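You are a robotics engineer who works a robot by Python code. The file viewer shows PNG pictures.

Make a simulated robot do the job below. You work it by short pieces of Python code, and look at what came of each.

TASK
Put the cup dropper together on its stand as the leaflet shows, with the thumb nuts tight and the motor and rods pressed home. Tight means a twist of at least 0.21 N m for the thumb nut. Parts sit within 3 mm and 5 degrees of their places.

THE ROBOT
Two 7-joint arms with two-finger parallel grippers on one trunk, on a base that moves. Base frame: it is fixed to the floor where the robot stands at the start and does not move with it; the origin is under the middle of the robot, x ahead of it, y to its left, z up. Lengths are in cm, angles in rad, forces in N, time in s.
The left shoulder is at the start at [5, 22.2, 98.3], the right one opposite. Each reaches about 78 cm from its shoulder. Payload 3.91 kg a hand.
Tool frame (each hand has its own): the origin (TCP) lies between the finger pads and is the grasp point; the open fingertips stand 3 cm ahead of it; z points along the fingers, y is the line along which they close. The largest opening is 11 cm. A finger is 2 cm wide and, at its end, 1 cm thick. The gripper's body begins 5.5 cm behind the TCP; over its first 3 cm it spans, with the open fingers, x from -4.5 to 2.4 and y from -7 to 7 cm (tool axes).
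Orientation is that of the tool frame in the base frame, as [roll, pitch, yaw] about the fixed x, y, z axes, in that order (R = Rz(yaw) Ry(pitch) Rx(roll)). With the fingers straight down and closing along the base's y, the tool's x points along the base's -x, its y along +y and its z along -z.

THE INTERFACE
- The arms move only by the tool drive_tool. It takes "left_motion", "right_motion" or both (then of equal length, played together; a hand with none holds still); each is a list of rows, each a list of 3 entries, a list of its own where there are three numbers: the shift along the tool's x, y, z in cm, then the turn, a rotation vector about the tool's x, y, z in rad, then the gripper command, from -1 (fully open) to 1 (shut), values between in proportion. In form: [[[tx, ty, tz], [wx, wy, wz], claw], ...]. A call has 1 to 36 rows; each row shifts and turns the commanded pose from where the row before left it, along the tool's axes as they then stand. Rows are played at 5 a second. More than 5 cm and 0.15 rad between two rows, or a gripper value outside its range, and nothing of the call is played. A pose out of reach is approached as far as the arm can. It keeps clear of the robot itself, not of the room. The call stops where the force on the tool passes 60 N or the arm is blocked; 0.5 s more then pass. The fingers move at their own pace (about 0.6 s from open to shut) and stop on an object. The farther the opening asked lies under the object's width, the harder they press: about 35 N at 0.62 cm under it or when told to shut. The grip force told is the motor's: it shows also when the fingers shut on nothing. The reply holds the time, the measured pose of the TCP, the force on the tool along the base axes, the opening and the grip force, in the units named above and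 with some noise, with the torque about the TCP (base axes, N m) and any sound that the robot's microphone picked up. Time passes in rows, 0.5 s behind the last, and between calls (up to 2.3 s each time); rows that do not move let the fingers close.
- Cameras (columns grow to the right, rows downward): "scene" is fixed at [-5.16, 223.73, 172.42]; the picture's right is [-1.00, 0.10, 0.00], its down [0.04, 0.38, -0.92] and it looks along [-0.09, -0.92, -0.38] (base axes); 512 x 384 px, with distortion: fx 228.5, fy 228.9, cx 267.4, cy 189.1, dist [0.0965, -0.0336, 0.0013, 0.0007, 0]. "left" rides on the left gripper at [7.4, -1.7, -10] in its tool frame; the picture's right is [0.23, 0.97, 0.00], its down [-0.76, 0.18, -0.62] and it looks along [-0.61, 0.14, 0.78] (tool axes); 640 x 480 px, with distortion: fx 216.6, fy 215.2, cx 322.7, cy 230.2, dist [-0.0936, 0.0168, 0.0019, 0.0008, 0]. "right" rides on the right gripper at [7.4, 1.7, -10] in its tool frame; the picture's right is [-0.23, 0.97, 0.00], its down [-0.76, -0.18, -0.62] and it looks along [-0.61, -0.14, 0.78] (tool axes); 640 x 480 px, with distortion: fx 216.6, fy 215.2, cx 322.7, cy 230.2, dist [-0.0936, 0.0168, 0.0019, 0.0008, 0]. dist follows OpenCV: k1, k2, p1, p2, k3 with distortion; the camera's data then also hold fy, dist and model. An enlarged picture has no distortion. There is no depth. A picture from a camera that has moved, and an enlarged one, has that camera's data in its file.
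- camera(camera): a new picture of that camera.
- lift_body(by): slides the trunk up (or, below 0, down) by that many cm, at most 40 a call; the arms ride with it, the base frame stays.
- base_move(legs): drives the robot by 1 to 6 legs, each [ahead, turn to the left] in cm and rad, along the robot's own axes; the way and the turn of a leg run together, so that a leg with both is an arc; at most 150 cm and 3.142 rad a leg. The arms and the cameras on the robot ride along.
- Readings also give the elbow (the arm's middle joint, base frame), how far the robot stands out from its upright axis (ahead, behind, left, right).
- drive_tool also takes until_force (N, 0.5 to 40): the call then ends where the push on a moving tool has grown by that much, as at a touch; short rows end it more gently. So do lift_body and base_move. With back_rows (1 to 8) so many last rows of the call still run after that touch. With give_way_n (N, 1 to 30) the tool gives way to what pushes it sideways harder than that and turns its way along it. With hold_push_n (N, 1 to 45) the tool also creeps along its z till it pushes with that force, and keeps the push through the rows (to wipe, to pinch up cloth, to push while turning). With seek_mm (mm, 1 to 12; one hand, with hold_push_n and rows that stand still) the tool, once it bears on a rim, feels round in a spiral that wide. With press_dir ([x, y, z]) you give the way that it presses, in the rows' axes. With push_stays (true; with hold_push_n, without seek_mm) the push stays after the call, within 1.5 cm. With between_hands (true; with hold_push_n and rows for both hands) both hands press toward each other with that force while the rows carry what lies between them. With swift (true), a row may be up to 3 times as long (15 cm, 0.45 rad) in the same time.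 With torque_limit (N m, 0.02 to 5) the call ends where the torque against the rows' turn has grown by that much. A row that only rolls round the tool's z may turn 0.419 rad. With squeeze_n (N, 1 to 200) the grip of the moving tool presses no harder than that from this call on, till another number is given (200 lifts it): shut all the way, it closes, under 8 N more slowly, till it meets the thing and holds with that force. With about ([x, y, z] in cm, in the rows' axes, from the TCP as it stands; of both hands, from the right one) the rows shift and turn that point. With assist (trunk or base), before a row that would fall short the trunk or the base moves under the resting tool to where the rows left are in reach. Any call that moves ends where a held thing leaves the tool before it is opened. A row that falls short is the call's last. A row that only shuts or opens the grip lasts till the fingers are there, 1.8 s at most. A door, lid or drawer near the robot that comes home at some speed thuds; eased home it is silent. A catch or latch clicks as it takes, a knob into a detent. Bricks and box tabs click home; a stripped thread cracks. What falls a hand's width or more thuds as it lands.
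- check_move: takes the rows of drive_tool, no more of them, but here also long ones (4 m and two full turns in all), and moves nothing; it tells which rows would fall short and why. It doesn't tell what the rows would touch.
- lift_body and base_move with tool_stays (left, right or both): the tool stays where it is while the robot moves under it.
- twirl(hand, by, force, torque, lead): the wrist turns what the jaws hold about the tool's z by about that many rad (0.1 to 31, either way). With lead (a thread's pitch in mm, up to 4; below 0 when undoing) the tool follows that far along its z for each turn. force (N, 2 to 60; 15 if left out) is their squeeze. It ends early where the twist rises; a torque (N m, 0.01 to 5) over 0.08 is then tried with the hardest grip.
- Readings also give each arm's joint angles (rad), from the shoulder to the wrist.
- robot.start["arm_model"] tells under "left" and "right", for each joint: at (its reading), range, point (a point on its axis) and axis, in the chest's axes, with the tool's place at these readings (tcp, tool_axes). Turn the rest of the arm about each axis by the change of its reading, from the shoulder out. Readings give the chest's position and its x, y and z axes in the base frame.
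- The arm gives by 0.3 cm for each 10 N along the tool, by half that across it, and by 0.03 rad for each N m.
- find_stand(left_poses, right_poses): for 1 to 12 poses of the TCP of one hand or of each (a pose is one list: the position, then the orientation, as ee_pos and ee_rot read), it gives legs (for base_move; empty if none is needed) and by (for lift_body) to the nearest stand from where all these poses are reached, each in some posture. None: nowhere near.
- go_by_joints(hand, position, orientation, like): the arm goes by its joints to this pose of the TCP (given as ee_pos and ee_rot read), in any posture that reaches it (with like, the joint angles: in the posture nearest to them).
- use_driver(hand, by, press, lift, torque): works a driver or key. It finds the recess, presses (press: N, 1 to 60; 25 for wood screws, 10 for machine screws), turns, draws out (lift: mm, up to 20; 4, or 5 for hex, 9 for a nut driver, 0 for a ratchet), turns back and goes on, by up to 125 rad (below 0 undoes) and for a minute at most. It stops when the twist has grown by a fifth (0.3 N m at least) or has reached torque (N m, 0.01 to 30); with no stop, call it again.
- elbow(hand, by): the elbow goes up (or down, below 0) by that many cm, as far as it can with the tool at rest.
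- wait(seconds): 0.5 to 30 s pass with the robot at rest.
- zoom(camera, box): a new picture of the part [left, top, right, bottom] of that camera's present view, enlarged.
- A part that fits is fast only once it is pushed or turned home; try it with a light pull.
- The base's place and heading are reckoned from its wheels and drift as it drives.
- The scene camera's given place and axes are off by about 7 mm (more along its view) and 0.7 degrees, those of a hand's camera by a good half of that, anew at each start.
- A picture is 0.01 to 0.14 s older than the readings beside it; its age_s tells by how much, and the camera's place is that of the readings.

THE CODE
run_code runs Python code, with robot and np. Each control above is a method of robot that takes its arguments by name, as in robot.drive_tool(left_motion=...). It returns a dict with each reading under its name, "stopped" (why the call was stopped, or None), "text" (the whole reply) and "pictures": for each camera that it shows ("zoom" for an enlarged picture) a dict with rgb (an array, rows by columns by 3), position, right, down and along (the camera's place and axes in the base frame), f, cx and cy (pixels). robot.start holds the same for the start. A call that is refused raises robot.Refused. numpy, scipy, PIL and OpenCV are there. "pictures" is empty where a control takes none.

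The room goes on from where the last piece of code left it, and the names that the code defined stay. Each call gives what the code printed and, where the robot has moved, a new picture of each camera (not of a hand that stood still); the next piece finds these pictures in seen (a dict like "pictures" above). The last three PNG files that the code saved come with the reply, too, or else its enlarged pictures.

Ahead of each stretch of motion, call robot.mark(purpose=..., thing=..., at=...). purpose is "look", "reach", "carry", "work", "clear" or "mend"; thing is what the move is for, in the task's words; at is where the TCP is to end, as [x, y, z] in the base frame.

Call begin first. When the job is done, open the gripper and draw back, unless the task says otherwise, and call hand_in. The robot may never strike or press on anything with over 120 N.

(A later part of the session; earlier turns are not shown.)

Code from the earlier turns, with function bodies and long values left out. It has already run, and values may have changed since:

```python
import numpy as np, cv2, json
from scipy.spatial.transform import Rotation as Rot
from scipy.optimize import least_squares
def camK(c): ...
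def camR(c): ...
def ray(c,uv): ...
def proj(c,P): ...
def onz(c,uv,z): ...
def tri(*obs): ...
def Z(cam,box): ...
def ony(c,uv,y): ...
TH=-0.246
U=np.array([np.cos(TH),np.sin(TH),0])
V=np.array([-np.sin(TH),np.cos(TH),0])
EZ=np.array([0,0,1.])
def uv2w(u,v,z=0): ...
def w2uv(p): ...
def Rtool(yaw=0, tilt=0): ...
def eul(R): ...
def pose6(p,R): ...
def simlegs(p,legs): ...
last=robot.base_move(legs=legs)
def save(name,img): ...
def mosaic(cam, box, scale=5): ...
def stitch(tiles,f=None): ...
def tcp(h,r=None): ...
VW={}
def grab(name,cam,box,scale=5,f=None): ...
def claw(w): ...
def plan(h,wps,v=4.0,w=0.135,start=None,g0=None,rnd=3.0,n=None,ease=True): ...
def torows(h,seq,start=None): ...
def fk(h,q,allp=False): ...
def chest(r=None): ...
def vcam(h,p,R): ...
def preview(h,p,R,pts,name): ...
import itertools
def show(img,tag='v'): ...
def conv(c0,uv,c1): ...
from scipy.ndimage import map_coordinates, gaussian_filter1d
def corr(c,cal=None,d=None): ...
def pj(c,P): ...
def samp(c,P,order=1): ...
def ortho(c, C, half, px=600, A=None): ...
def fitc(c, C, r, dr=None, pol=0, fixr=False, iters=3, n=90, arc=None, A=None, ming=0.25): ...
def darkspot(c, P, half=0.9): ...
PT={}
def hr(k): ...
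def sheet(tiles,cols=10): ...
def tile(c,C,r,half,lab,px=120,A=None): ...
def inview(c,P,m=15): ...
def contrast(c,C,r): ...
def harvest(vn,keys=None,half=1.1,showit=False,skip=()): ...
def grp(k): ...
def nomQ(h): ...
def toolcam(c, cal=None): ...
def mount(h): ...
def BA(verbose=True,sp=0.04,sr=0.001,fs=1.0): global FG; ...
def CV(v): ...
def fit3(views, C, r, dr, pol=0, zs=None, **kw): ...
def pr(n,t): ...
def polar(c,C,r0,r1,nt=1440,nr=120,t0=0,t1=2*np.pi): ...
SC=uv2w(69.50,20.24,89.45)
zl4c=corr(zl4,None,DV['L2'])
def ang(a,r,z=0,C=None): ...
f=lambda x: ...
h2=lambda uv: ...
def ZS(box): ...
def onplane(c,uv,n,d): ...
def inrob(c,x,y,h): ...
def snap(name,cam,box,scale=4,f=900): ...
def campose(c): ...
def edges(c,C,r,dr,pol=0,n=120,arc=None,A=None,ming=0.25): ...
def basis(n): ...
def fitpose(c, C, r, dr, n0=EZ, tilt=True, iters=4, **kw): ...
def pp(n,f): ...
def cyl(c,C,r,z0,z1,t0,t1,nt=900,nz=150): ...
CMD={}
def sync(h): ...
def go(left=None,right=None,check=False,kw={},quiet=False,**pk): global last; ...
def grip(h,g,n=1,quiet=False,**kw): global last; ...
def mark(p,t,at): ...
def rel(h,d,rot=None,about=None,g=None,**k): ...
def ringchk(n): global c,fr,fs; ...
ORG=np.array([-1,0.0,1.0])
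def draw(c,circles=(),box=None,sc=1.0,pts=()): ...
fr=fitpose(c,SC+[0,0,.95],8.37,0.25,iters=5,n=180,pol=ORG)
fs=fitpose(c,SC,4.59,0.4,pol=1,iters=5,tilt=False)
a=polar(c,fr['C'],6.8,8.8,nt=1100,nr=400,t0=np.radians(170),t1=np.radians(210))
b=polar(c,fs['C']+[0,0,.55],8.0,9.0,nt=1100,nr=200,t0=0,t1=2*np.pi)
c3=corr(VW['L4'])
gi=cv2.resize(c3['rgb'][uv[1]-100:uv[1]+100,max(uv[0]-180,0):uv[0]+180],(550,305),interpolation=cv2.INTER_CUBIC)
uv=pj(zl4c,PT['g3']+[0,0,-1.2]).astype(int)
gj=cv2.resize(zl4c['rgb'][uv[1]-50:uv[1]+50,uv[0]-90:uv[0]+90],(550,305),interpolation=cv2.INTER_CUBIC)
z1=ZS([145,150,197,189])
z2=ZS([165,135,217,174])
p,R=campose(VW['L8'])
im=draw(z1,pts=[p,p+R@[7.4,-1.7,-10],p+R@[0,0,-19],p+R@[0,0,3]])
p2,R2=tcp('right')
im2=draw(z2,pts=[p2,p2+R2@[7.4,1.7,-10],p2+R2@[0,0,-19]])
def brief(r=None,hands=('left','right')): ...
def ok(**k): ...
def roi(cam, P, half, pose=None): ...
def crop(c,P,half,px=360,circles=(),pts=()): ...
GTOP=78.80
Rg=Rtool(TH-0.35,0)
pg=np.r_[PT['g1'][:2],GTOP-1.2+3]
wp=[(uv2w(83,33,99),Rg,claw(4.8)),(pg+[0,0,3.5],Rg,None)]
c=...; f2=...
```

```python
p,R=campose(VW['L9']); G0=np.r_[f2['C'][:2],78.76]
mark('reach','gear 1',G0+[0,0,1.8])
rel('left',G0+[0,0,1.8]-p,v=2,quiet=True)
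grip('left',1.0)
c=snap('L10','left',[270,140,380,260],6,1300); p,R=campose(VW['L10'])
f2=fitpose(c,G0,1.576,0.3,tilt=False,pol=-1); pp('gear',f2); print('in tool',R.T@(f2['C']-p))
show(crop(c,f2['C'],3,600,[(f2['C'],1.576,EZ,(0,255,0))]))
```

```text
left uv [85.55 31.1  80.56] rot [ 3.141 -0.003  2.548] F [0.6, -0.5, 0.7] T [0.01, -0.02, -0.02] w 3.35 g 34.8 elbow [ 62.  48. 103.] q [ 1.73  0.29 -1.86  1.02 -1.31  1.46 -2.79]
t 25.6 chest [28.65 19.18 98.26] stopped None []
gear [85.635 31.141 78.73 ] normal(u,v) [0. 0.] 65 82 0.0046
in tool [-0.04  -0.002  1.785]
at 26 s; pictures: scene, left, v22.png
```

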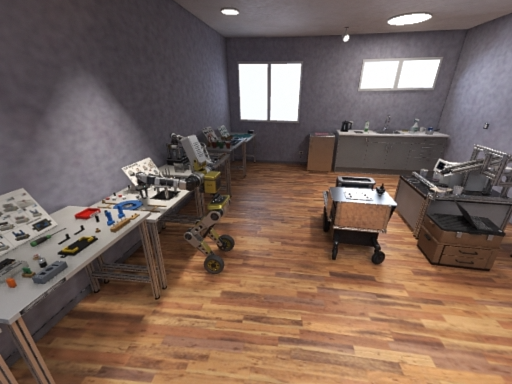

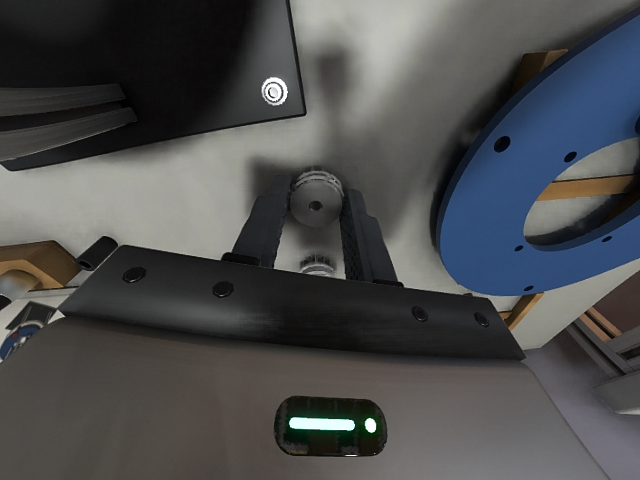

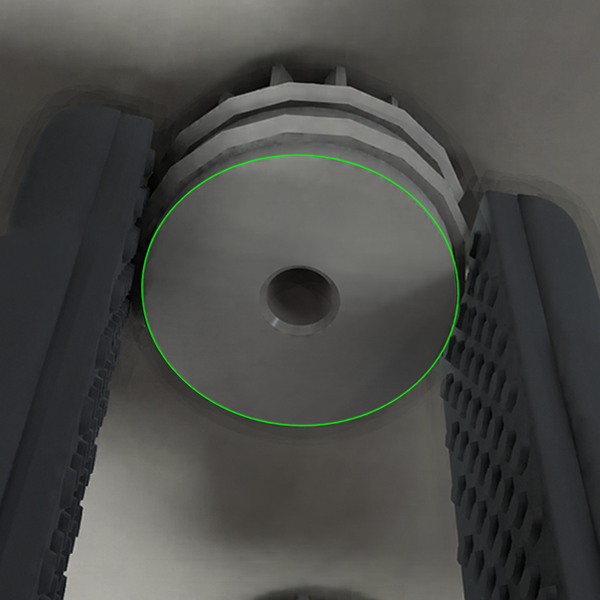

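```python
def ringphase(c,fr):
    th=np.linspace(0,2*np.pi,2880,endpoint=False); D=np.cos(th)[:,None]*U+np.sin(th)[:,None]*V
    body=samp(c,fr['C']+7.55*D); W=0
    okk=(body[:,0]-body[:,2]>0.45*body[:,0])&(body[:,0]>70)
    for r_ in (7.15,7.22,7.3):
        I=samp(c,fr['C']+r_*D); W=W+np.nan_to_num(np.exp(-(np.linalg.norm(I-body,axis=1)/(0.22*body[:,0]+1))**2))
    okk=np.convolve(np.r_[okk[-40:],okk,okk[:40]],np.ones(81),'valid')>80.5
    wgt=gaussian_filter1d(okk.astype(float),20,mode='wrap')*okk
    z=(W-(W*wgt).sum()/wgt.sum())*wgt*np.exp(72j*th); parts=[z[i*360:(i+1)*360].sum() for i in range(8)]
    return np.degrees(np.angle(z.sum()))/72, [round(np.degrees(np.angle(p_))/72,2) for p_ in parts if abs(p_)>40]
def wrap(x,m): return (x+m/2)%m-m/2
def want(alpha,ph,rc,sc):
    # world angle (deg, mod 30) at which a tooth of the gear on the pin at alpha must point
    pin=ang(alpha,6.0,0,sc); e=ang(alpha,1,0,np.zeros(3)); t=np.cross(EZ,e)
    g=alpha+wrap(ph+2.5-alpha,5); s_=(ang(g,7.2,0,rc)-pin)@t
    return (alpha+np.degrees(s_/1.2))%30
c8=corr(VW['L8']); fr8=fitpose(c8,SC+[0,0,.95],8.37,0.25,iters=5,n=180,pol=ORG,tilt=False); fs8=fitpose(c8,SC,4.59,0.4,pol=1,iters=5,tilt=False)
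ph8=ringphase(c8,fr8); print(ph8, 'want C',want(144,ph8[0],fr8['C'],fs8['C']))
# pin positions against the stand's hole, in this one picture
tl=[]
for a_,h_ in [(0,2.4),(72,2.4),(144,2.4),(180,1.12),(216,2.4),(288,2.4)]:
    tl.append(crop(c8,ang(a_,6,fs8['C'][2]+h_,fs8['C']),0.8,180,[(ang(a_,6,fs8['C'][2]+h_,fs8['C']),0.2,EZ,(0,255,0)),(ang(a_,6,fs8['C'][2],fs8['C']),0.3,EZ,(255,0,0))]))
def gearstrip(c,Ctop,r=1.39,h=2.55,span=75,nt=1080,z0=-0.4,z1=1.2):
    d=c['position']-Ctop; a0=np.degrees(np.arctan2(d@V,d@U)); a0=round(a0/10)*10
    im=cyl(c,Ctop-[0,0,h],r,z0,z1,a0-span,a0+span,nt=nt,nz=160).copy(); im=(255*(im/255.)**0.7).astype(np.uint8)
    for t in range(int(a0-span+5),int(a0+span),10):
        x=int((t-a0+span)/(2*span)*(nt-1)); cv2.line(im,(x,150),(x,160),(0,255,0)); cv2.putText(im,str(t%360),(x-12,146),0,.4,(0,255,0))
    im[int(z1/(z1-z0)*160),::8]=(255,0,0); return im
c4=corr(VW['L4']); g4_=fitpose(c4,G0,1.576,0.3,tilt=False,pol=-1); pp('gear in L4',g4_)
show(np.vstack([np.hstack(tl),gearstrip(c,f2['C']),gearstrip(c4,g4_['C'])]))
```

```text
(np.float64(-2.1169942400653485), [np.float64(-2.1), np.float64(-1.95), np.float64(-1.99), np.float64(-2.21), np.float64(-2.18), np.float64(-2.14), np.float64(-2.12), np.float64(-2.13)]) want C 8.656687718142422
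gear in L4 [85.529 31.287 78.709] normal(u,v) [0. 0.] 120 120 0.0033
at 26 s; pictures: v23.png
```

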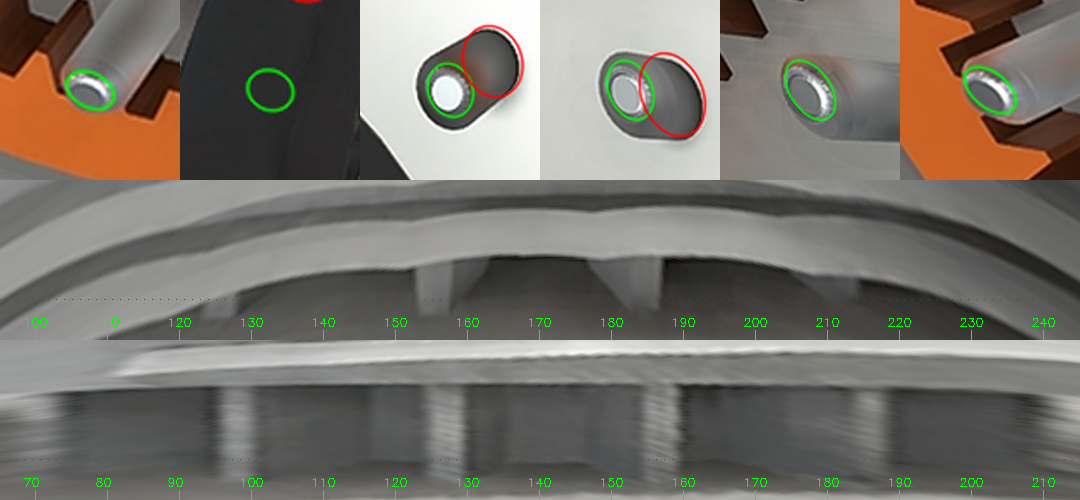

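```python
GH=2.6
p,R=campose(VW['L10']); gT=R.T@(f2['C']-p); gph=5.1-np.degrees(np.arctan2(-R[:,0]@V,-R[:,0]@U))   # tooth phase less the hand's yaw
def yawof(R): return np.degrees(np.arctan2(-R[:,1]@U,R[:,1]@V))
gph=5.1-yawof(R); print(gph,yawof(R))
SC=uv2w(69.42,20.27,89.43)
yw=-17+wrap(want(144,ph8[0],fr8['C'],fs8['C'])-gph+17,30); Rp=Rtool(TH+np.radians(yw),0); print(yw)
ph_=ang(144,6,SC[2]+2.4+0.6+GH)-Rp@gT
p0=CMD['left'][0]
wp=[(np.r_[p0[:2],99.5],None,None),(np.r_[ph_[:2],99.5],Rp,None),(ph_,Rp,None)]
if ok(left=wp):
    mark('carry','gear 1',ph_-[0,0,3]); go(left=wp,rnd=4)
def gearchk(h,name,alpha,gT,showit=True,top=1.576):
    global c,fg,fs,fr,dd
    box=roi(h,SC,9); b2=roi(h,CMD[h][0]+CMD[h][1]@gT,3); box=[min(box[0],b2[0]),min(box[1],b2[1]),max(box[2],b2[2]),min(max(box[3],b2[3]),290)]
    c=snap(name,h,box,4.5,1000); p,R=campose(VW[name])
    fg=fitpose(c,p+R@gT,top,0.15,tilt=False,pol=0); fh=fitc(c,fg['C'],0.36,0.12,pol=1)
    fs=fitpose(c,SC,4.59,0.45,pol=1,iters=6,tilt=False); fr=fitpose(c,fs['C']+[0,0,1],8.37,0.35,iters=5,n=180,pol=ORG,tilt=False)
    pp('gear',fg); pp('stand',fs); print('gear in tool',R.T@(fg['C']-p),'hole',w2uv(fh['C']-fg['C']) if fh else None,'ring off',w2uv(fr['C']-fs['C']),fr['inl'])
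    dd=ang(alpha,6,fs['C'][2],fs['C'])-fg['C']; ph=ringphase(c,fr)
    print('to pin',w2uv(dd),'bottom over plate %.2f'%(-dd[2]-GH),'ring phase',ph[0].round(2),'want %.1f'%want(alpha,ph[0],fr['C'],fs['C']),'have %.1f'%((gph+yawof(R))%30),'tilt',w2uv(R[:,2])[:2])
    if showit: show(np.vstack([np.hstack([crop(c,fg['C']-[0,0,1.5],3.5,540,[(fg['C'],top,EZ,(0,255,0))]),crop(c,fs['C'],9,540,[(fs['C'],4.59,EZ,(0,255,0))])]),gearstrip(c,fg['C'],1.37,GH)]))
    return p,R
p,R=gearchk('left','L11',144,gT)
```

```text
25.06997712241843 -19.96997712241843
-16.413289404276007
left uv [64.63 23.47 96.51] rot [3.139 0.002 2.609] F [-0.3, -0.2, -0.4] T [-0.02, 0.02, -0.01] w 3.35 g 34.3 elbow [ 57.  51. 114.] q [ 2.18  0.4  -1.68  1.78 -1.    1.59 -2.07]
t 28.6 chest [28.64 19.18 98.26] stopped None []
gear [64.411 23.627 95.207] normal(u,v) [0. 0.] 67 105 0.0103
stand [69.511 20.307 89.262] normal(u,v) [0. 0.] 76 78 0.0065
gear in tool [ 0.309 -0.014  1.319] hole [ 0.013 -0.061  0.   ] ring off [-0.122 -0.084  1.025] 100
to pin [ 0.246  0.207 -5.945] bottom over plate 3.35 ring phase -2.02 want 9.6 have 8.7 tilt [0.001 0.004]
at 29 s; pictures: scene, left, v24.png
```

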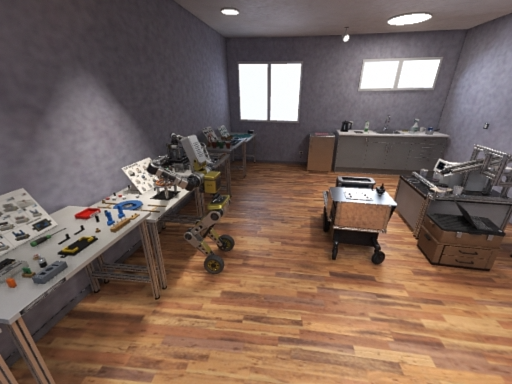

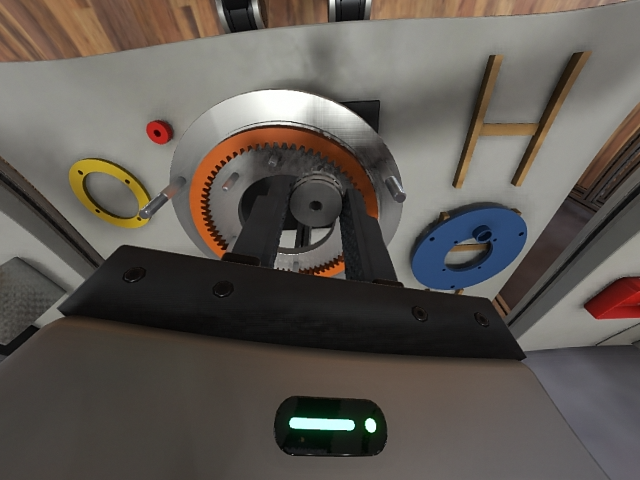

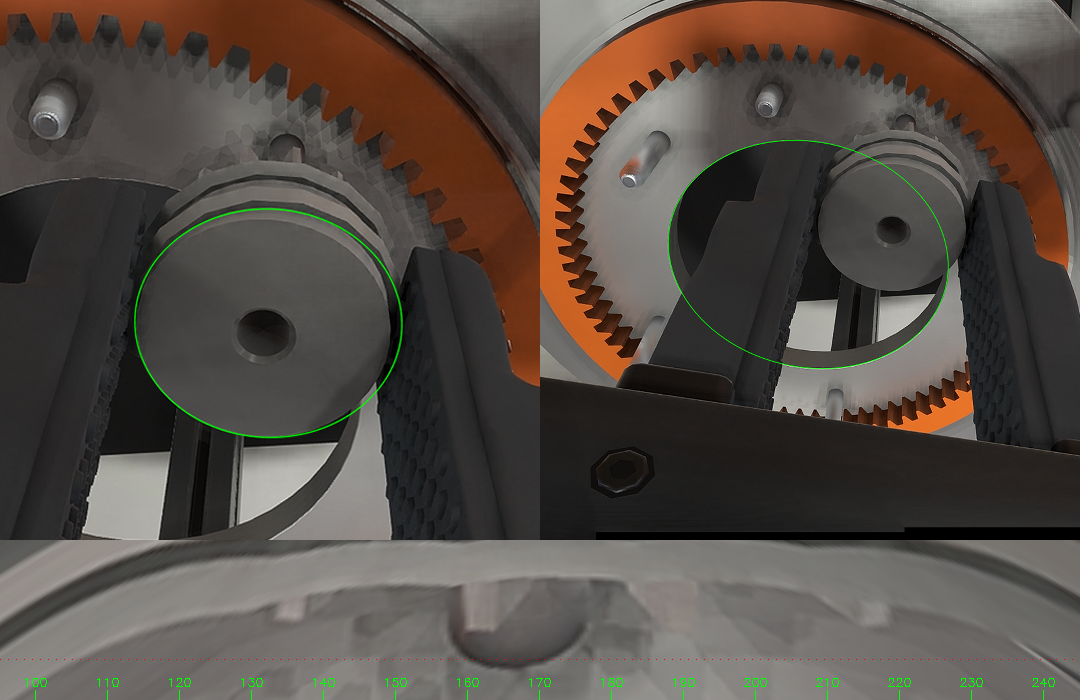

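```python
def fitmulti(c,C,specs,dr=0.35,iters=6,tilt=False,n0=EZ):
    # concentric circles (radius, height over C, polarity, n) of one rigid thing
    C=np.array(C,float); o=c['position']; n=np.array(n0,float)
    for it in range(iters):
        a,b=basis(n); pxs=np.linalg.norm(C-o)/c['f']
        Es=[(edges(c,C+dz*n,r,dr,pol=pol,n=m,A=(a,b))-o,r,dz) for r,dz,pol,m in specs]
        def f(x):
            nn=n+(x[3]*a+x[4]*b)*tilt; nn=nn/np.linalg.norm(nn); out=[]
            for E,r,dz in Es:
                CC=C+x[:3]+dz*nn; P=o+E*(((CC-o)@nn)/(E@nn))[:,None]; out.append(np.linalg.norm(P-CC,axis=1)-r)
            return np.r_[np.concatenate(out),x[3:]*1e-3]
        x=least_squares(f,np.zeros(5),loss='soft_l1',f_scale=pxs).x; x=least_squares(f,x,loss='cauchy',f_scale=pxs*.7).x
        res=f(x)[:-2]; C=C+x[:3]; n=n+(x[3]*a+x[4]*b)*tilt; n/=np.linalg.norm(n); dr=max(dr*.6,4*pxs)
    k=np.cumsum([0]+[len(E) for E,_,_ in Es])
    return dict(C=C,n=n,inl=[int((np.abs(res[k[i]:k[i+1]])<1.5*pxs).sum()) for i in range(len(Es))],tot=len(res),med=np.median(np.abs(res)))
STAND=[(4.59,0,1,120),(10.75,0,0,240)]
for v in ['L1','L5','L8','L11']:
    cc=corr(VW[v]); pp(v+' both',fitmulti(cc,SC,STAND)); pp(v+' hole',fitmulti(cc,SC,STAND[:1])); pp(v+' outer',fitmulti(cc,SC,STAND[1:])); pp(v+' ring',fitpose(cc,SC+[0,0,1] if v!='L5' else SC+[0,0,2.9],8.37,0.6,iters=6,n=180,pol=ORG,tilt=False)) if v in('L8','L11') else None
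def holeT(c,p,R,gT,r=0.36,dr=0.13):
    f=fitc(c,p+R@gT,r,dr,pol=1); return R.T@(f['C']-p),f['r'],f['inl']
c10=corr(VW['L10']); print(holeT(c10,*campose(VW['L10']),gT),holeT(c,p,R,gT),gT)
```

```text
L1 both [69.58  20.234 89.383] normal(u,v) [0. 0.] [120, 128] 258 0.0069
L1 hole [69.571 20.248 89.394] normal(u,v) [0. 0.] [120] 120 0.0032
L1 outer [69.587 20.229 89.38 ] normal(u,v) [0. 0.] [128] 138 0.0063
L5 both [69.467 20.197 89.358] normal(u,v) [0. 0.] [117, 60] 194 0.01
L5 hole [69.448 20.215 89.384] normal(u,v) [0. 0.] [116] 119 0.0036
L5 outer [69.477 20.192 89.358] normal(u,v) [0. 0.] [58] 75 0.0093
L8 both [69.374 20.334 89.43 ] normal(u,v) [0. 0.] [117, 151] 276 0.0063
L8 hole [69.346 20.352 89.468] normal(u,v) [0. 0.] [116] 118 0.0036
L8 outer [69.384 20.333 89.427] normal(u,v) [0. 0.] [152] 159 0.0053
L8 ring [69.254 20.254 90.463] normal(u,v) [0. 0.] 164 164 0.0041
L11 both [69.519 20.312 89.258] normal(u,v) [0. 0.] [76, 136] 222 0.0089
L11 hole [69.511 20.307 89.262] normal(u,v) [0. 0.] [76] 78 0.0065
L11 outer [69.524 20.317 89.264] normal(u,v) [0. 0.] [135] 143 0.0057
L11 ring [69.389 20.223 90.287] normal(u,v) [0. 0.] 100 100 0.0024
(array([-0.005, -0.016,  1.785]), np.float64(0.3346129468389203), np.float64(0.8777777777777778)) (array([-0.009, -0.02 ,  1.785]), np.float64(0.3346024519657847), np.float64(0.9444444444444444)) [-0.04  -0.002  1.785]
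at 29 s; pictures: none, as the robot has not moved
```

```python
def gearchk(h,name,alpha,gT,showit=True,H=None,hole=(0.335,0.05)):
    global c,fs,fr,dd,dyaw,gc
    H=H or GH
    box=roi(h,SC,10); b2=roi(h,CMD[h][0]+CMD[h][1]@gT,3); box=[min(box[0],b2[0]),min(box[1],b2[1]),max(box[2],b2[2]),min(max(box[3],b2[3]),290)]
    c=snap(name,h,box,4.5,1000); p,R=campose(VW[name]); gc=p+R@gT
    fh=fitc(c,gc-[0,0,hole[1]],hole[0],0.13,pol=1)
    fs=fitmulti(c,SC,STAND,dr=0.45); fr=fitpose(c,fs['C']+[0,0,1.02],8.37,0.35,iters=5,n=180,pol=ORG,tilt=False)
    pp('stand',fs); print('hole-model',w2uv(fh['C']-gc).round(2) if fh else None,'ring off',w2uv(fr['C']-fs['C']).round(2),fr['inl'])
    dd=ang(alpha,6,fs['C'][2],fs['C'])-gc; ph=ringphase(c,fr); w_=want(alpha,ph[0],fr['C'],fs['C']); dyaw=wrap(w_-gph-yawof(R),30)
    print('to pin',w2uv(dd).round(2),'bottom over plate %.2f'%(-dd[2]-H),'ring phase',ph[0].round(2),'dyaw %.1f'%dyaw,'tool z',w2uv(R[:,2]))
    if showit: show(np.hstack([crop(c,gc-[0,0,1.5],3.5,480,[(gc,1.576,EZ,(0,255,0))]),crop(c,fs['C'],11,480,[(fs['C'],4.59,EZ,(0,255,0)),(fs['C'],10.75,EZ,(0,255,0))])]))
    return p,R
gT=np.array([-0.04,-0.02,1.785])
p,R=gearchk('left','L11',144,gT,False)
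d=dd.copy(); d[2]=dd[2]+GH+2.5
rel('left',d,rot=[0,0,np.radians(dyaw)],about=CMD['left'][0]+CMD['left'][1]@gT,v=0.4)
p,R=gearchk('left','L12',144,gT)
```

```text
stand [69.518 20.311 89.258] normal(u,v) [0. 0.] [77, 132] 222 0.0091
hole-model [ 0.    0.01 -0.05] ring off [-0.13 -0.09  1.03] 100
to pin [-0.08  0.31 -5.48] bottom over plate 2.88 ring phase -2.02 dyaw 1.2 tool z [ 0.001  0.004 -1.   ]
left uv [64.59 23.82 96.3 ] rot [3.14  0.003 2.636] F [-1.7, -0.6, 1.6] T [-0.05, 0.01, -0.02] w 3.35 g 34.6 elbow [ 57.  51. 114.] q [ 2.17  0.41 -1.69  1.8  -1.01  1.58 -2.05]
t 29.3 chest [28.54 19.16 98.37] stopped None []
stand [69.417 20.285 89.327] normal(u,v) [0. 0.] [70, 131] 211 0.0105
hole-model [ 0.    0.   -0.05] ring off [-0.13 -0.09  1.02] 95
to pin [-0.03 -0.01 -5.19] bottom over plate 2.59 ring phase -2.1 dyaw -0.6 tool z [-0.001  0.002 -1.   ]
at 29 s; pictures: scene, left, v25.png
```

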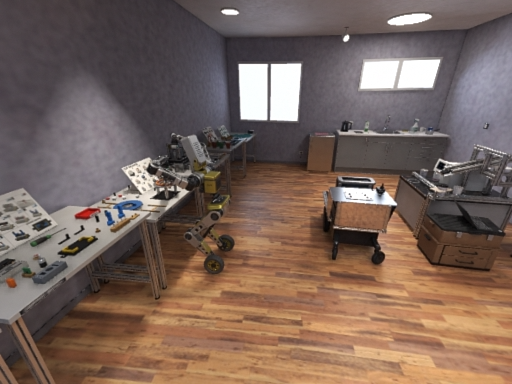

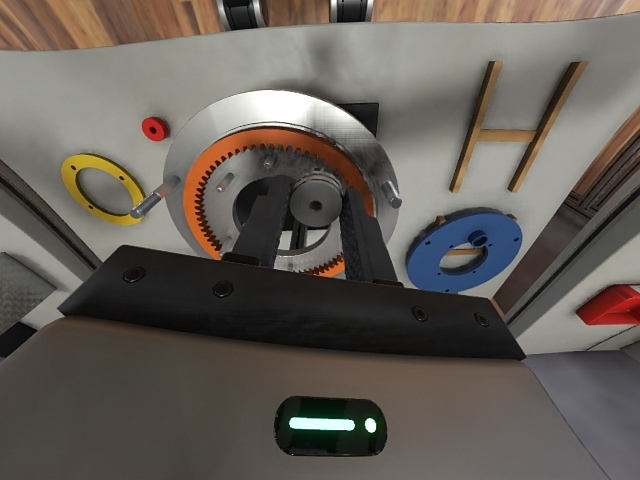

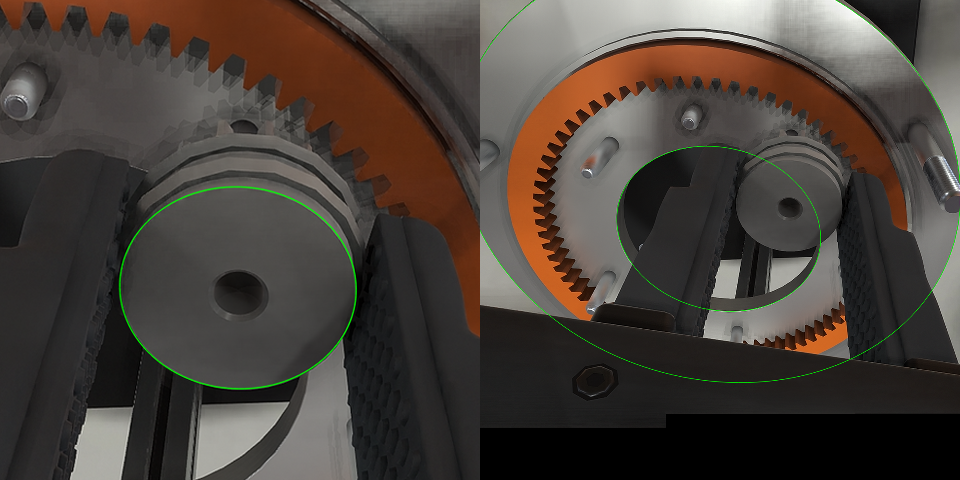

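```python
rel('left',[0,0,-2.75],v=0.3,ease=False,kw=dict(until_force=5))
p,R=gearchk('left','L13',144,gT)
```

```text
left uv [64.5  23.86 93.93] rot [-3.14   0.     2.636] F [-2.4, -2.2, 0.4] T [-0.09, 0.07, 0.0] w 3.35 g 35.1 elbow [ 57.  52. 113.] q [ 2.13  0.42 -1.71  1.84 -1.05  1.53 -2.02]
t 32.0 chest [28.55 19.15 98.35] stopped stopped in row 10 (left hand): the force on the tool changed by as much as was asked; the commanded pose now lies on the row's line, as far along as the tool got ["stopped in row 10 (left hand): the force on the tool changed by as much as was asked; the commanded pose now lies on the row's line, as far along as the tool got"]
stand [69.41  20.275 89.413] normal(u,v) [0. 0.] [67, 120] 202 0.0079
hole-model [-0.01  0.02 -0.05] ring off [-0.13 -0.08  1.04] 70
to pin [ 0.03 -0.   -2.84] bottom over plate 0.24 ring phase -2.12 dyaw -1.3 tool z [-0.003 -0.002 -1.   ]
at 32 s; pictures: scene, left, v26.png
```

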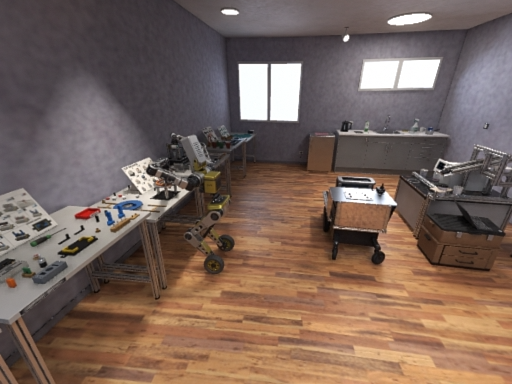

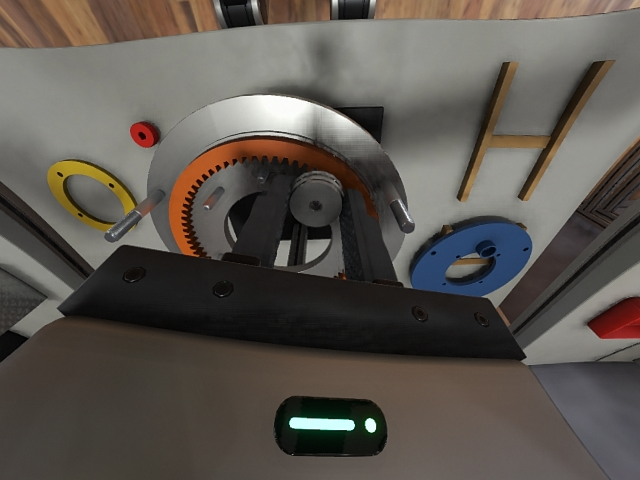

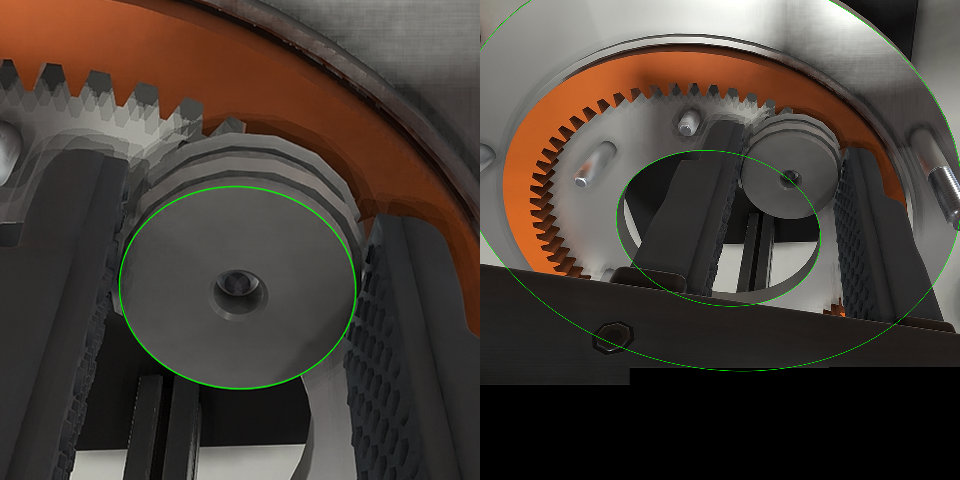

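```python
mark('clear','gear 1',CMD['left'][0]+[0,0,6])
grip('left',claw(4.3),quiet=True)
rel('left',[0,0,6],v=3)
def seated(h,name,alphas,showit=True):
    global c,fs,fr
    c=snap(name,h,roi(h,SC,10),4.5,1000)
    fs=fitmulti(c,SC,STAND,dr=0.45); fr=fitpose(c,fs['C']+[0,0,1.02],8.37,0.35,iters=5,n=180,pol=ORG,tilt=False); ph=ringphase(c,fr)
    pp('stand',fs); print('ring off',w2uv(fr['C']-fs['C']).round(2),fr['inl'],'phase',ph[0].round(2)); circ=[]
    for a_ in alphas:
        best=None
        for hh in (2.6,3.1,3.6):
            P=ang(a_,6,fs['C'][2]+hh,fs['C']); f=fitc(c,P,1.576,0.15,fixr=True)
            if f:
                v=ray(c,f['uv']); A=np.c_[v,-EZ]; t=np.linalg.lstsq(A,ang(a_,6,fs['C'][2],fs['C'])-c['position'],rcond=None)[0]
                if best is None or f['inl']>best[1]: best=(t[1],f['inl'])
        print('gear at',a_,'top over plate %.2f'%best[0],'inl %.2f'%best[1]); circ.append((ang(a_,6,fs['C'][2]+2.6,fs['C']),1.576,EZ,(0,255,0)))
    if showit: show(crop(c,fs['C'],10,700,circ))
seated('left','L14',[144])
```

```text
left uv [ 64.56  23.89 100.06] rot [ 3.141 -0.007  2.634] F [0.3, -0.6, 0.3] T [0.01, -0.01, -0.03] w 4.26 g 0.0 elbow [ 56.  51. 115.] q [ 2.2   0.4  -1.63  1.72 -0.96  1.68 -2.07]
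t 33.8 chest [28.55 19.17 98.36] stopped None []
stand [69.548 20.347 89.43 ] normal(u,v) [0. 0.] [82, 179] 270 0.009
ring off [-0.13 -0.09  1.04] 132 phase -2.16
gear at 144 top over plate 2.72 inl 0.69
at 34 s; pictures: scene, left, v27.png
```

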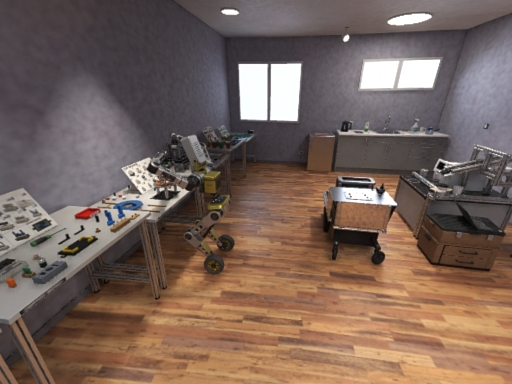

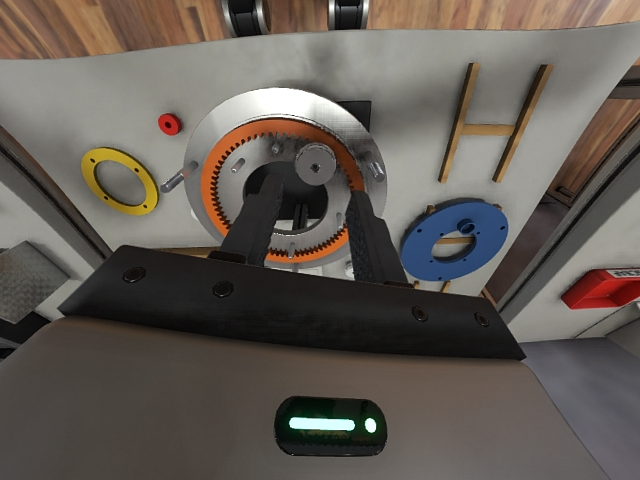

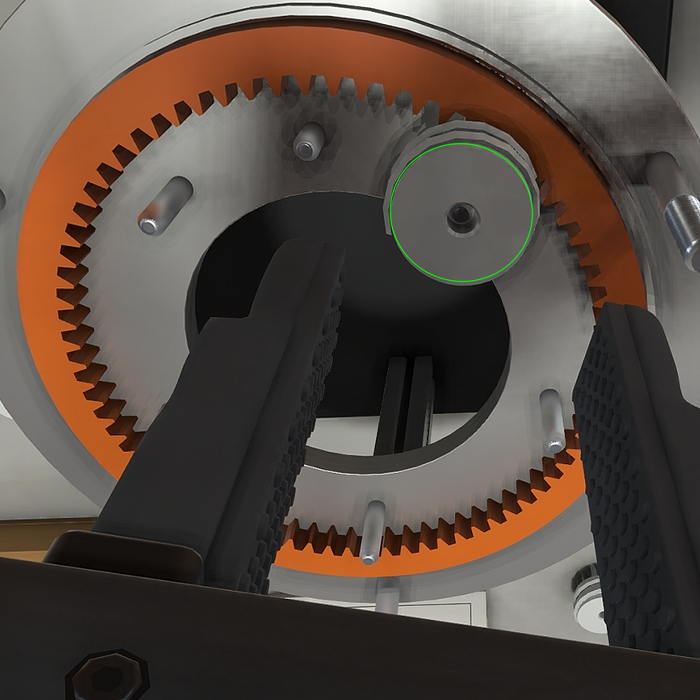

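```python
GH=2.72; GTOP=78.74; ZT=76.05
sync('left'); sync('right')
Rg=Rtool(TH+0.3,0); pg=np.r_[PT['g5'][:2],GTOP+1.8]
wl=[(uv2w(72,36,104),None,None),(uv2w(78,45,104),Rtool(TH,0),claw(4.8))]
wr=[(np.r_[pg[:2],97],Rg,claw(4.8)),(pg+[0,0,3.5],Rg,None)]
if ok(left=wl,right=wr,rnd=6):
    mark('reach','gear 2',pg); go(left=wl,right=wr,rnd=6)
    c=snap('R3','right',roi('right',PT['g5'],4),5,1000); p,R=campose(VW['R3'])
    f1=fitc(c,darkspot(c,PT['g5']),0.335,0.2,pol=1); f2=fitpose(c,f1['C']+[0,0,.05],1.576,0.12,tilt=False,pol=-1); print(w2uv(f1['C']),f1['r']); pp('gear',f2)
    show(crop(c,f2['C'],4,400,[(f2['C'],1.576,EZ,(0,255,0))]))
```

```text
left uv [ 78.04  44.83 104.01] rot [-3.14   0.002  2.899] F [0.8, 0.1, -0.4] T [-0.02, 0.03, 0.01] w 4.74 g 0.0 elbow [ 55.  58. 112.] q [ 2.17  0.64 -1.74  1.18 -1.19  1.92 -2.57]
right uv [77.67  2.55 84.19] rot [-3.139 -0.003 -3.091] F [0.3, -0.5, -0.5] T [-0.03, 0.04, 0.05] w 4.79 g 0.0 elbow [ 58. -17. 108.] q [ 2.    0.56 -2.04  1.54 -1.2   1.36 -2.58]
t 36.4 chest [28.56 19.17 98.41] stopped None []
[77.235  2.369 78.755] 0.35388360438482036
gear [77.208  2.397 78.943] normal(u,v) [0. 0.] 56 88 0.0109
at 36 s; pictures: scene, right, left, v28.png
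```

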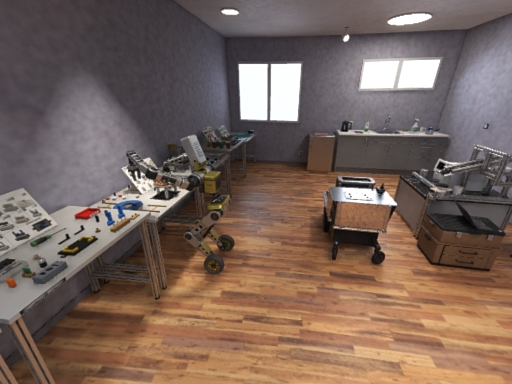

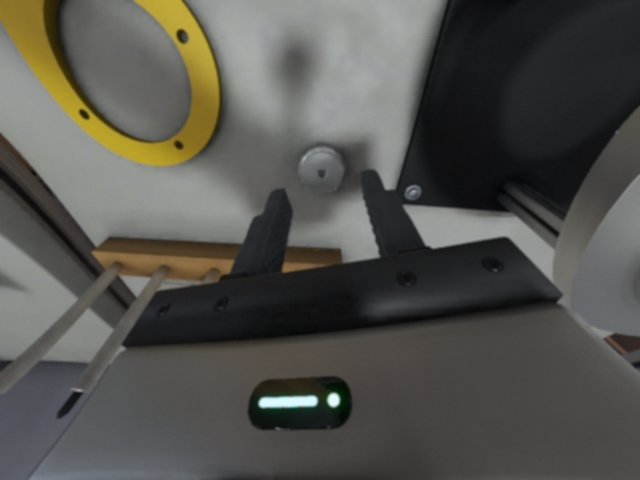

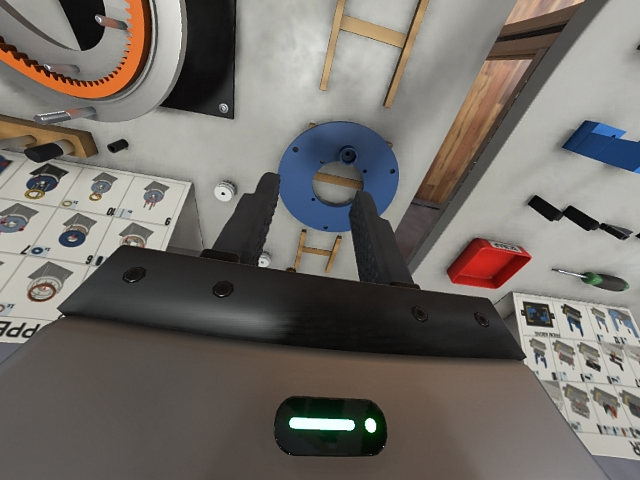

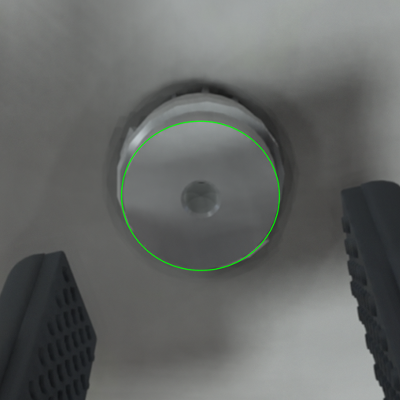

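```python
snap('R3','right',[60,10,440,220],4,900); snap('L15','left',[90,20,410,280],4,900)
HR={'cH':0.435,'cr':0.32,'y':0.38,'g':0.34,'n':0.435}
tl=harvest('R3',keys=['y1','y2','y3','y4','g5'],half=.7)+harvest('L15',keys=['cH1','cH2','cH3','cr1','cr2','cr3','cr4','g2'],half=.7)
BA(sp=0.07,sr=0.001)
c=corr(VW['R3']); p,R=campose(VW['R3']); f1=fitc(c,np.r_[PT['g5'][:2],GTOP-.05],0.335,0.25,pol=1); G0=np.r_[f1['C'][:2],GTOP]; print(w2uv(G0),w2uv(PT['g5']),w2uv(p))
mark('reach','gear 2',G0+[0,0,1.8])
rel('right',G0+[0,0,1.8]-p,v=2,quiet=True)
grip('right',1.0)
c=snap('R4','right',[265,135,380,250],6,1300); p,R=campose(VW['R4'])
f2=fitpose(c,G0,1.576,0.15,tilt=False,pol=0); pp('gear',f2); print('in tool',R.T@(f2['C']-p)); f1=fitc(c,G0-[0,0,.05],0.335,0.2,pol=1); print('hole',R.T@(f1['C']-p),f1['r'],f1['inl'])
show(np.vstack([np.hstack([crop(c,f2['C'],3,540,[(f2['C'],1.576,EZ,(0,255,0))]),crop(c,f1['C'],3,540,[(f1['C']+[0,0,.05],1.576,EZ,(0,255,0))])]),gearstrip(c,f1['C']+[0,0,.05],1.37,GH)]))
```

```text
cost 14.3 FG [0.958 0.042 0.007]
cal L [ 0.388  0.071  0.969  0.203 -0.235  0.553] sd [0.029 0.04  0.097 0.145 0.155 0.114]
cal R [-0.077  0.191  0.709 -0.456 -0.143  0.008] sd [0.027 0.041 0.102 0.145 0.134 0.127]
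left finger res [[-0.5, 1.5], [0.7, 4.1], [0.4, -1.0], [-0.5, -2.1]]
right finger res [[-1.3, 0.8], [0.4, -1.2], [0.7, -0.3], [-0.5, -0.4]]
L1 19 med 0.10 {} dv [ 0.04 -0.02 -0.13  0.03 -0.01  0.08]
L15 7 med 0.09 {} dv [ 0.01 -0.02  0.02  0.02  0.05 -0.04]
L2 11 med 0.05 {} dv [-0.04 -0.04  0.05 -0.02 -0.05  0.01]
R1 20 med 0.14 {} dv [ 0.07 -0.01  0.    0.   -0.01 -0.05]
R2 11 med 0.10 {} dv [-0.08 -0.    0.02 -0.02 -0.04  0.07]
R3 4 med 0.15 {} dv [ 0.02  0.07  0.01 -0.    0.05 -0.01]
[77.261  2.365 78.74 ] [77.329  2.402 78.725] [77.506  2.632 84.228]
right uv [77.3   2.15 80.24] rot [-3.139 -0.003 -3.091] F [0.1, -0.7, -0.2] T [0.01, -0.04, -0.01] w 3.29 g 34.6 elbow [ 58. -18. 107.] q [ 1.94  0.58 -2.07  1.58 -1.26  1.29 -2.56]
t 38.5 chest [28.55 19.17 98.4 ] stopped None []
gear [77.035  2.191 79.164] normal(u,v) [0. 0.] 53 84 0.009
in tool [0.149 0.096 1.243]
hole [-0.135 -0.004  1.716] 0.3072372280368784 0.5666666666666667
at 39 s; pictures: scene, right, v29.png
```

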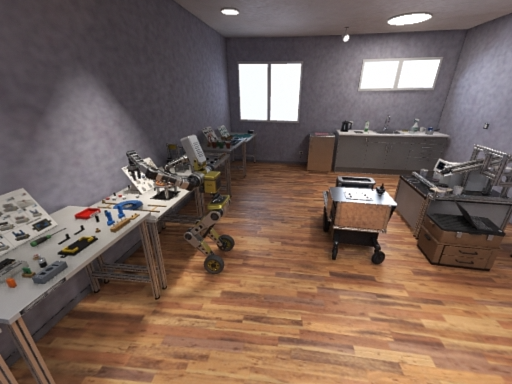

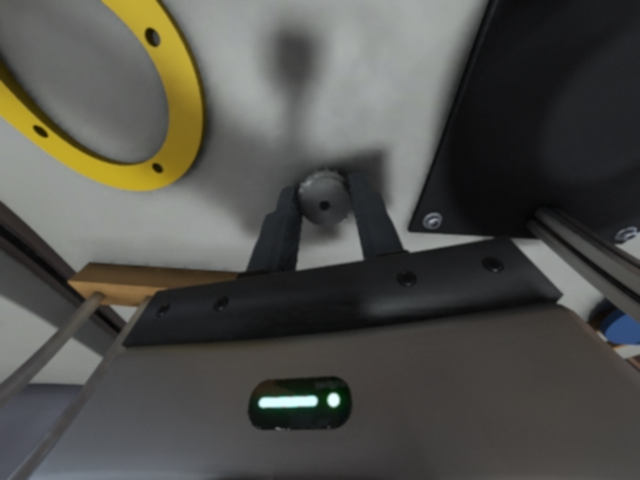

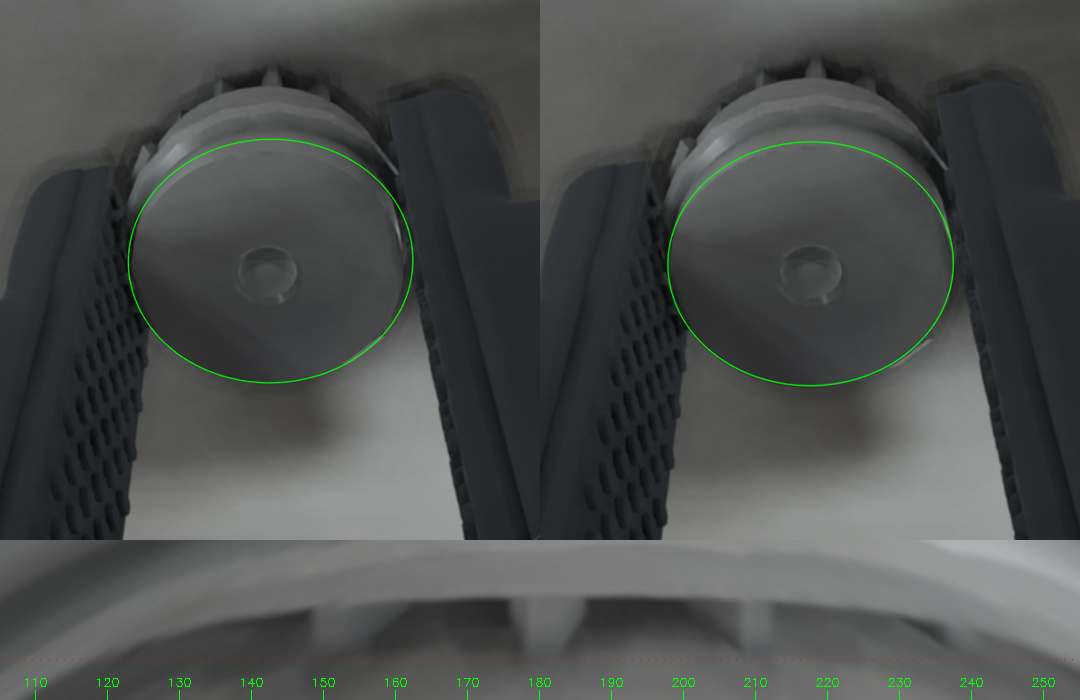

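```python
gT=np.array([-0.10,0.0,1.64]); gph=0.1-yawof(R)
SC=uv2w(69.47,20.29,89.39); PH=-2.12; ROFF=uv2w(-0.13,-0.09,0)
def carry_gear(h,alpha,yw0,name,tilt=0,zc=100.5,via=(),H=None,ph=None,clear=0.5,thing='gear',flip=False,ptop=2.4):
    H=H or GH
    yw=yw0+wrap(want(alpha,PH,SC+ROFF,SC)-gph-yw0,30); Rp=Rtool(TH+np.radians(yw),tilt); print('yaw',yw)
    ph_=ang(alpha,6,SC[2]+ptop+clear+H)-Rp@gT; p0=CMD[h][0]
    wp=[(np.r_[p0[:2],zc],None,None)]+list(via)+[(np.r_[ph_[:2],zc],Rp,None),(ph_,Rp,None)]
    if ok(**{h:wp}):
        mark('carry',thing,ph_-[0,0,3]); go(**{h:wp},rnd=3.5); return True
if carry_gear('right',216,15,'R5',thing='gear 2'):
    p,R=gearchk('right','R5',216,gT)
```

```text
yaw 19.000006277561415
right uv [64.57 16.72 96.55] rot [ 3.141 -0.001 -3.057] F [-0.1, -0.6, -1.1] T [0.01, 0.0, -0.01] w 3.29 g 34.9 elbow [ 56. -11. 117.] q [ 2.31  0.32 -1.83  1.75 -0.88  1.47 -2.18]
t 41.5 chest [28.56 19.16 98.32] stopped None []
stand [69.368 20.256 89.363] normal(u,v) [0. 0.] [61, 129] 201 0.0095
hole-model [ 0.05  0.01 -0.05] ring off [-0.13 -0.09  1.02] 96
to pin [-0.02 -0.01 -5.54] bottom over plate 2.82 ring phase -2.1 dyaw 0.2 tool z [-0.003  0.001 -1.   ]
at 41 s; pictures: scene, right, v30.png
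```

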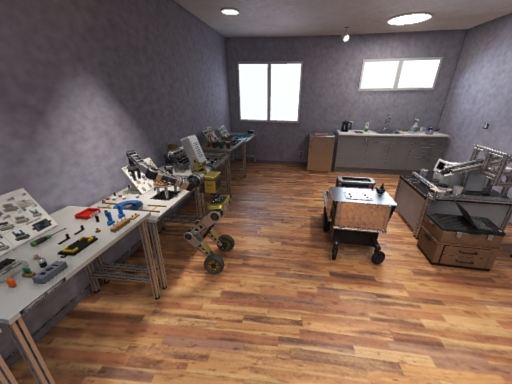

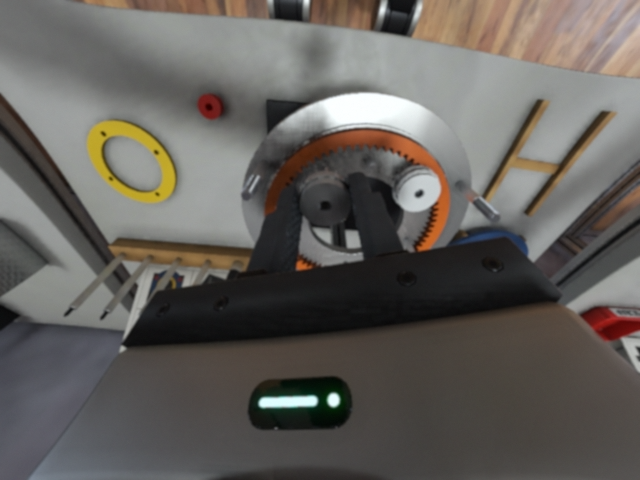

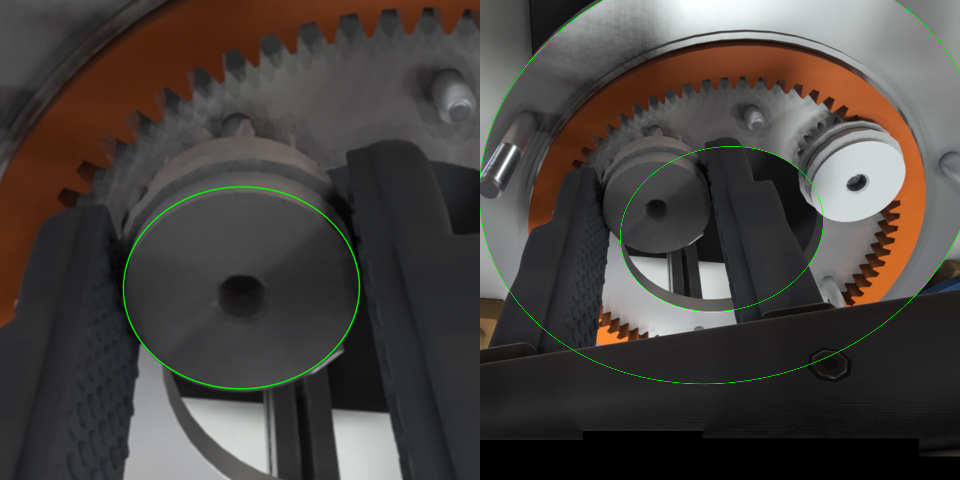

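```python
def insert(h,d,depth,rotz=0,f=5,v=0.35,first=0.3):
    p,R=CMD[h]; a=p+R@gT; Q=Rot.from_rotvec([0,0,np.radians(rotz)]).as_matrix(); p1=a+Q@(p-a)+np.r_[d[:2],0]; R1=Q@R
    return go(**{h:[(p1-[0,0,first],R1,None),(p1-[0,0,depth],R1,None)]},v=v,rnd=0,ease=False,kw=dict(until_force=f))
insert('right',uv2w(-0.05,-0.01),2.95,0.2)
p,R=gearchk('right','R6',216,gT,False); show(crop(c,gc,3.5,300))
```

```text
right uv [64.36 16.75 93.82] rot [-3.141 -0.001 -3.057] F [-1.1, -1.8, 4.1] T [-0.08, 0.01, 0.01] w 3.29 g 35.3 elbow [ 56. -11. 116.] q [ 2.26  0.32 -1.86  1.8  -0.94  1.41 -2.15]
t 43.6 chest [28.54 19.17 98.33] stopped None []
stand [69.353 20.347 89.535] normal(u,v) [0. 0.] [42, 111] 169 0.008
hole-model [ 0.06  0.   -0.05] ring off [-0.13 -0.09  1.02] 87
to pin [ 0.03  0.   -2.86] bottom over plate 0.14 ring phase -1.99 dyaw 0.9 tool z [-0.004 -0.    -1.   ]
at 44 s; pictures: scene, right, v31.png
```

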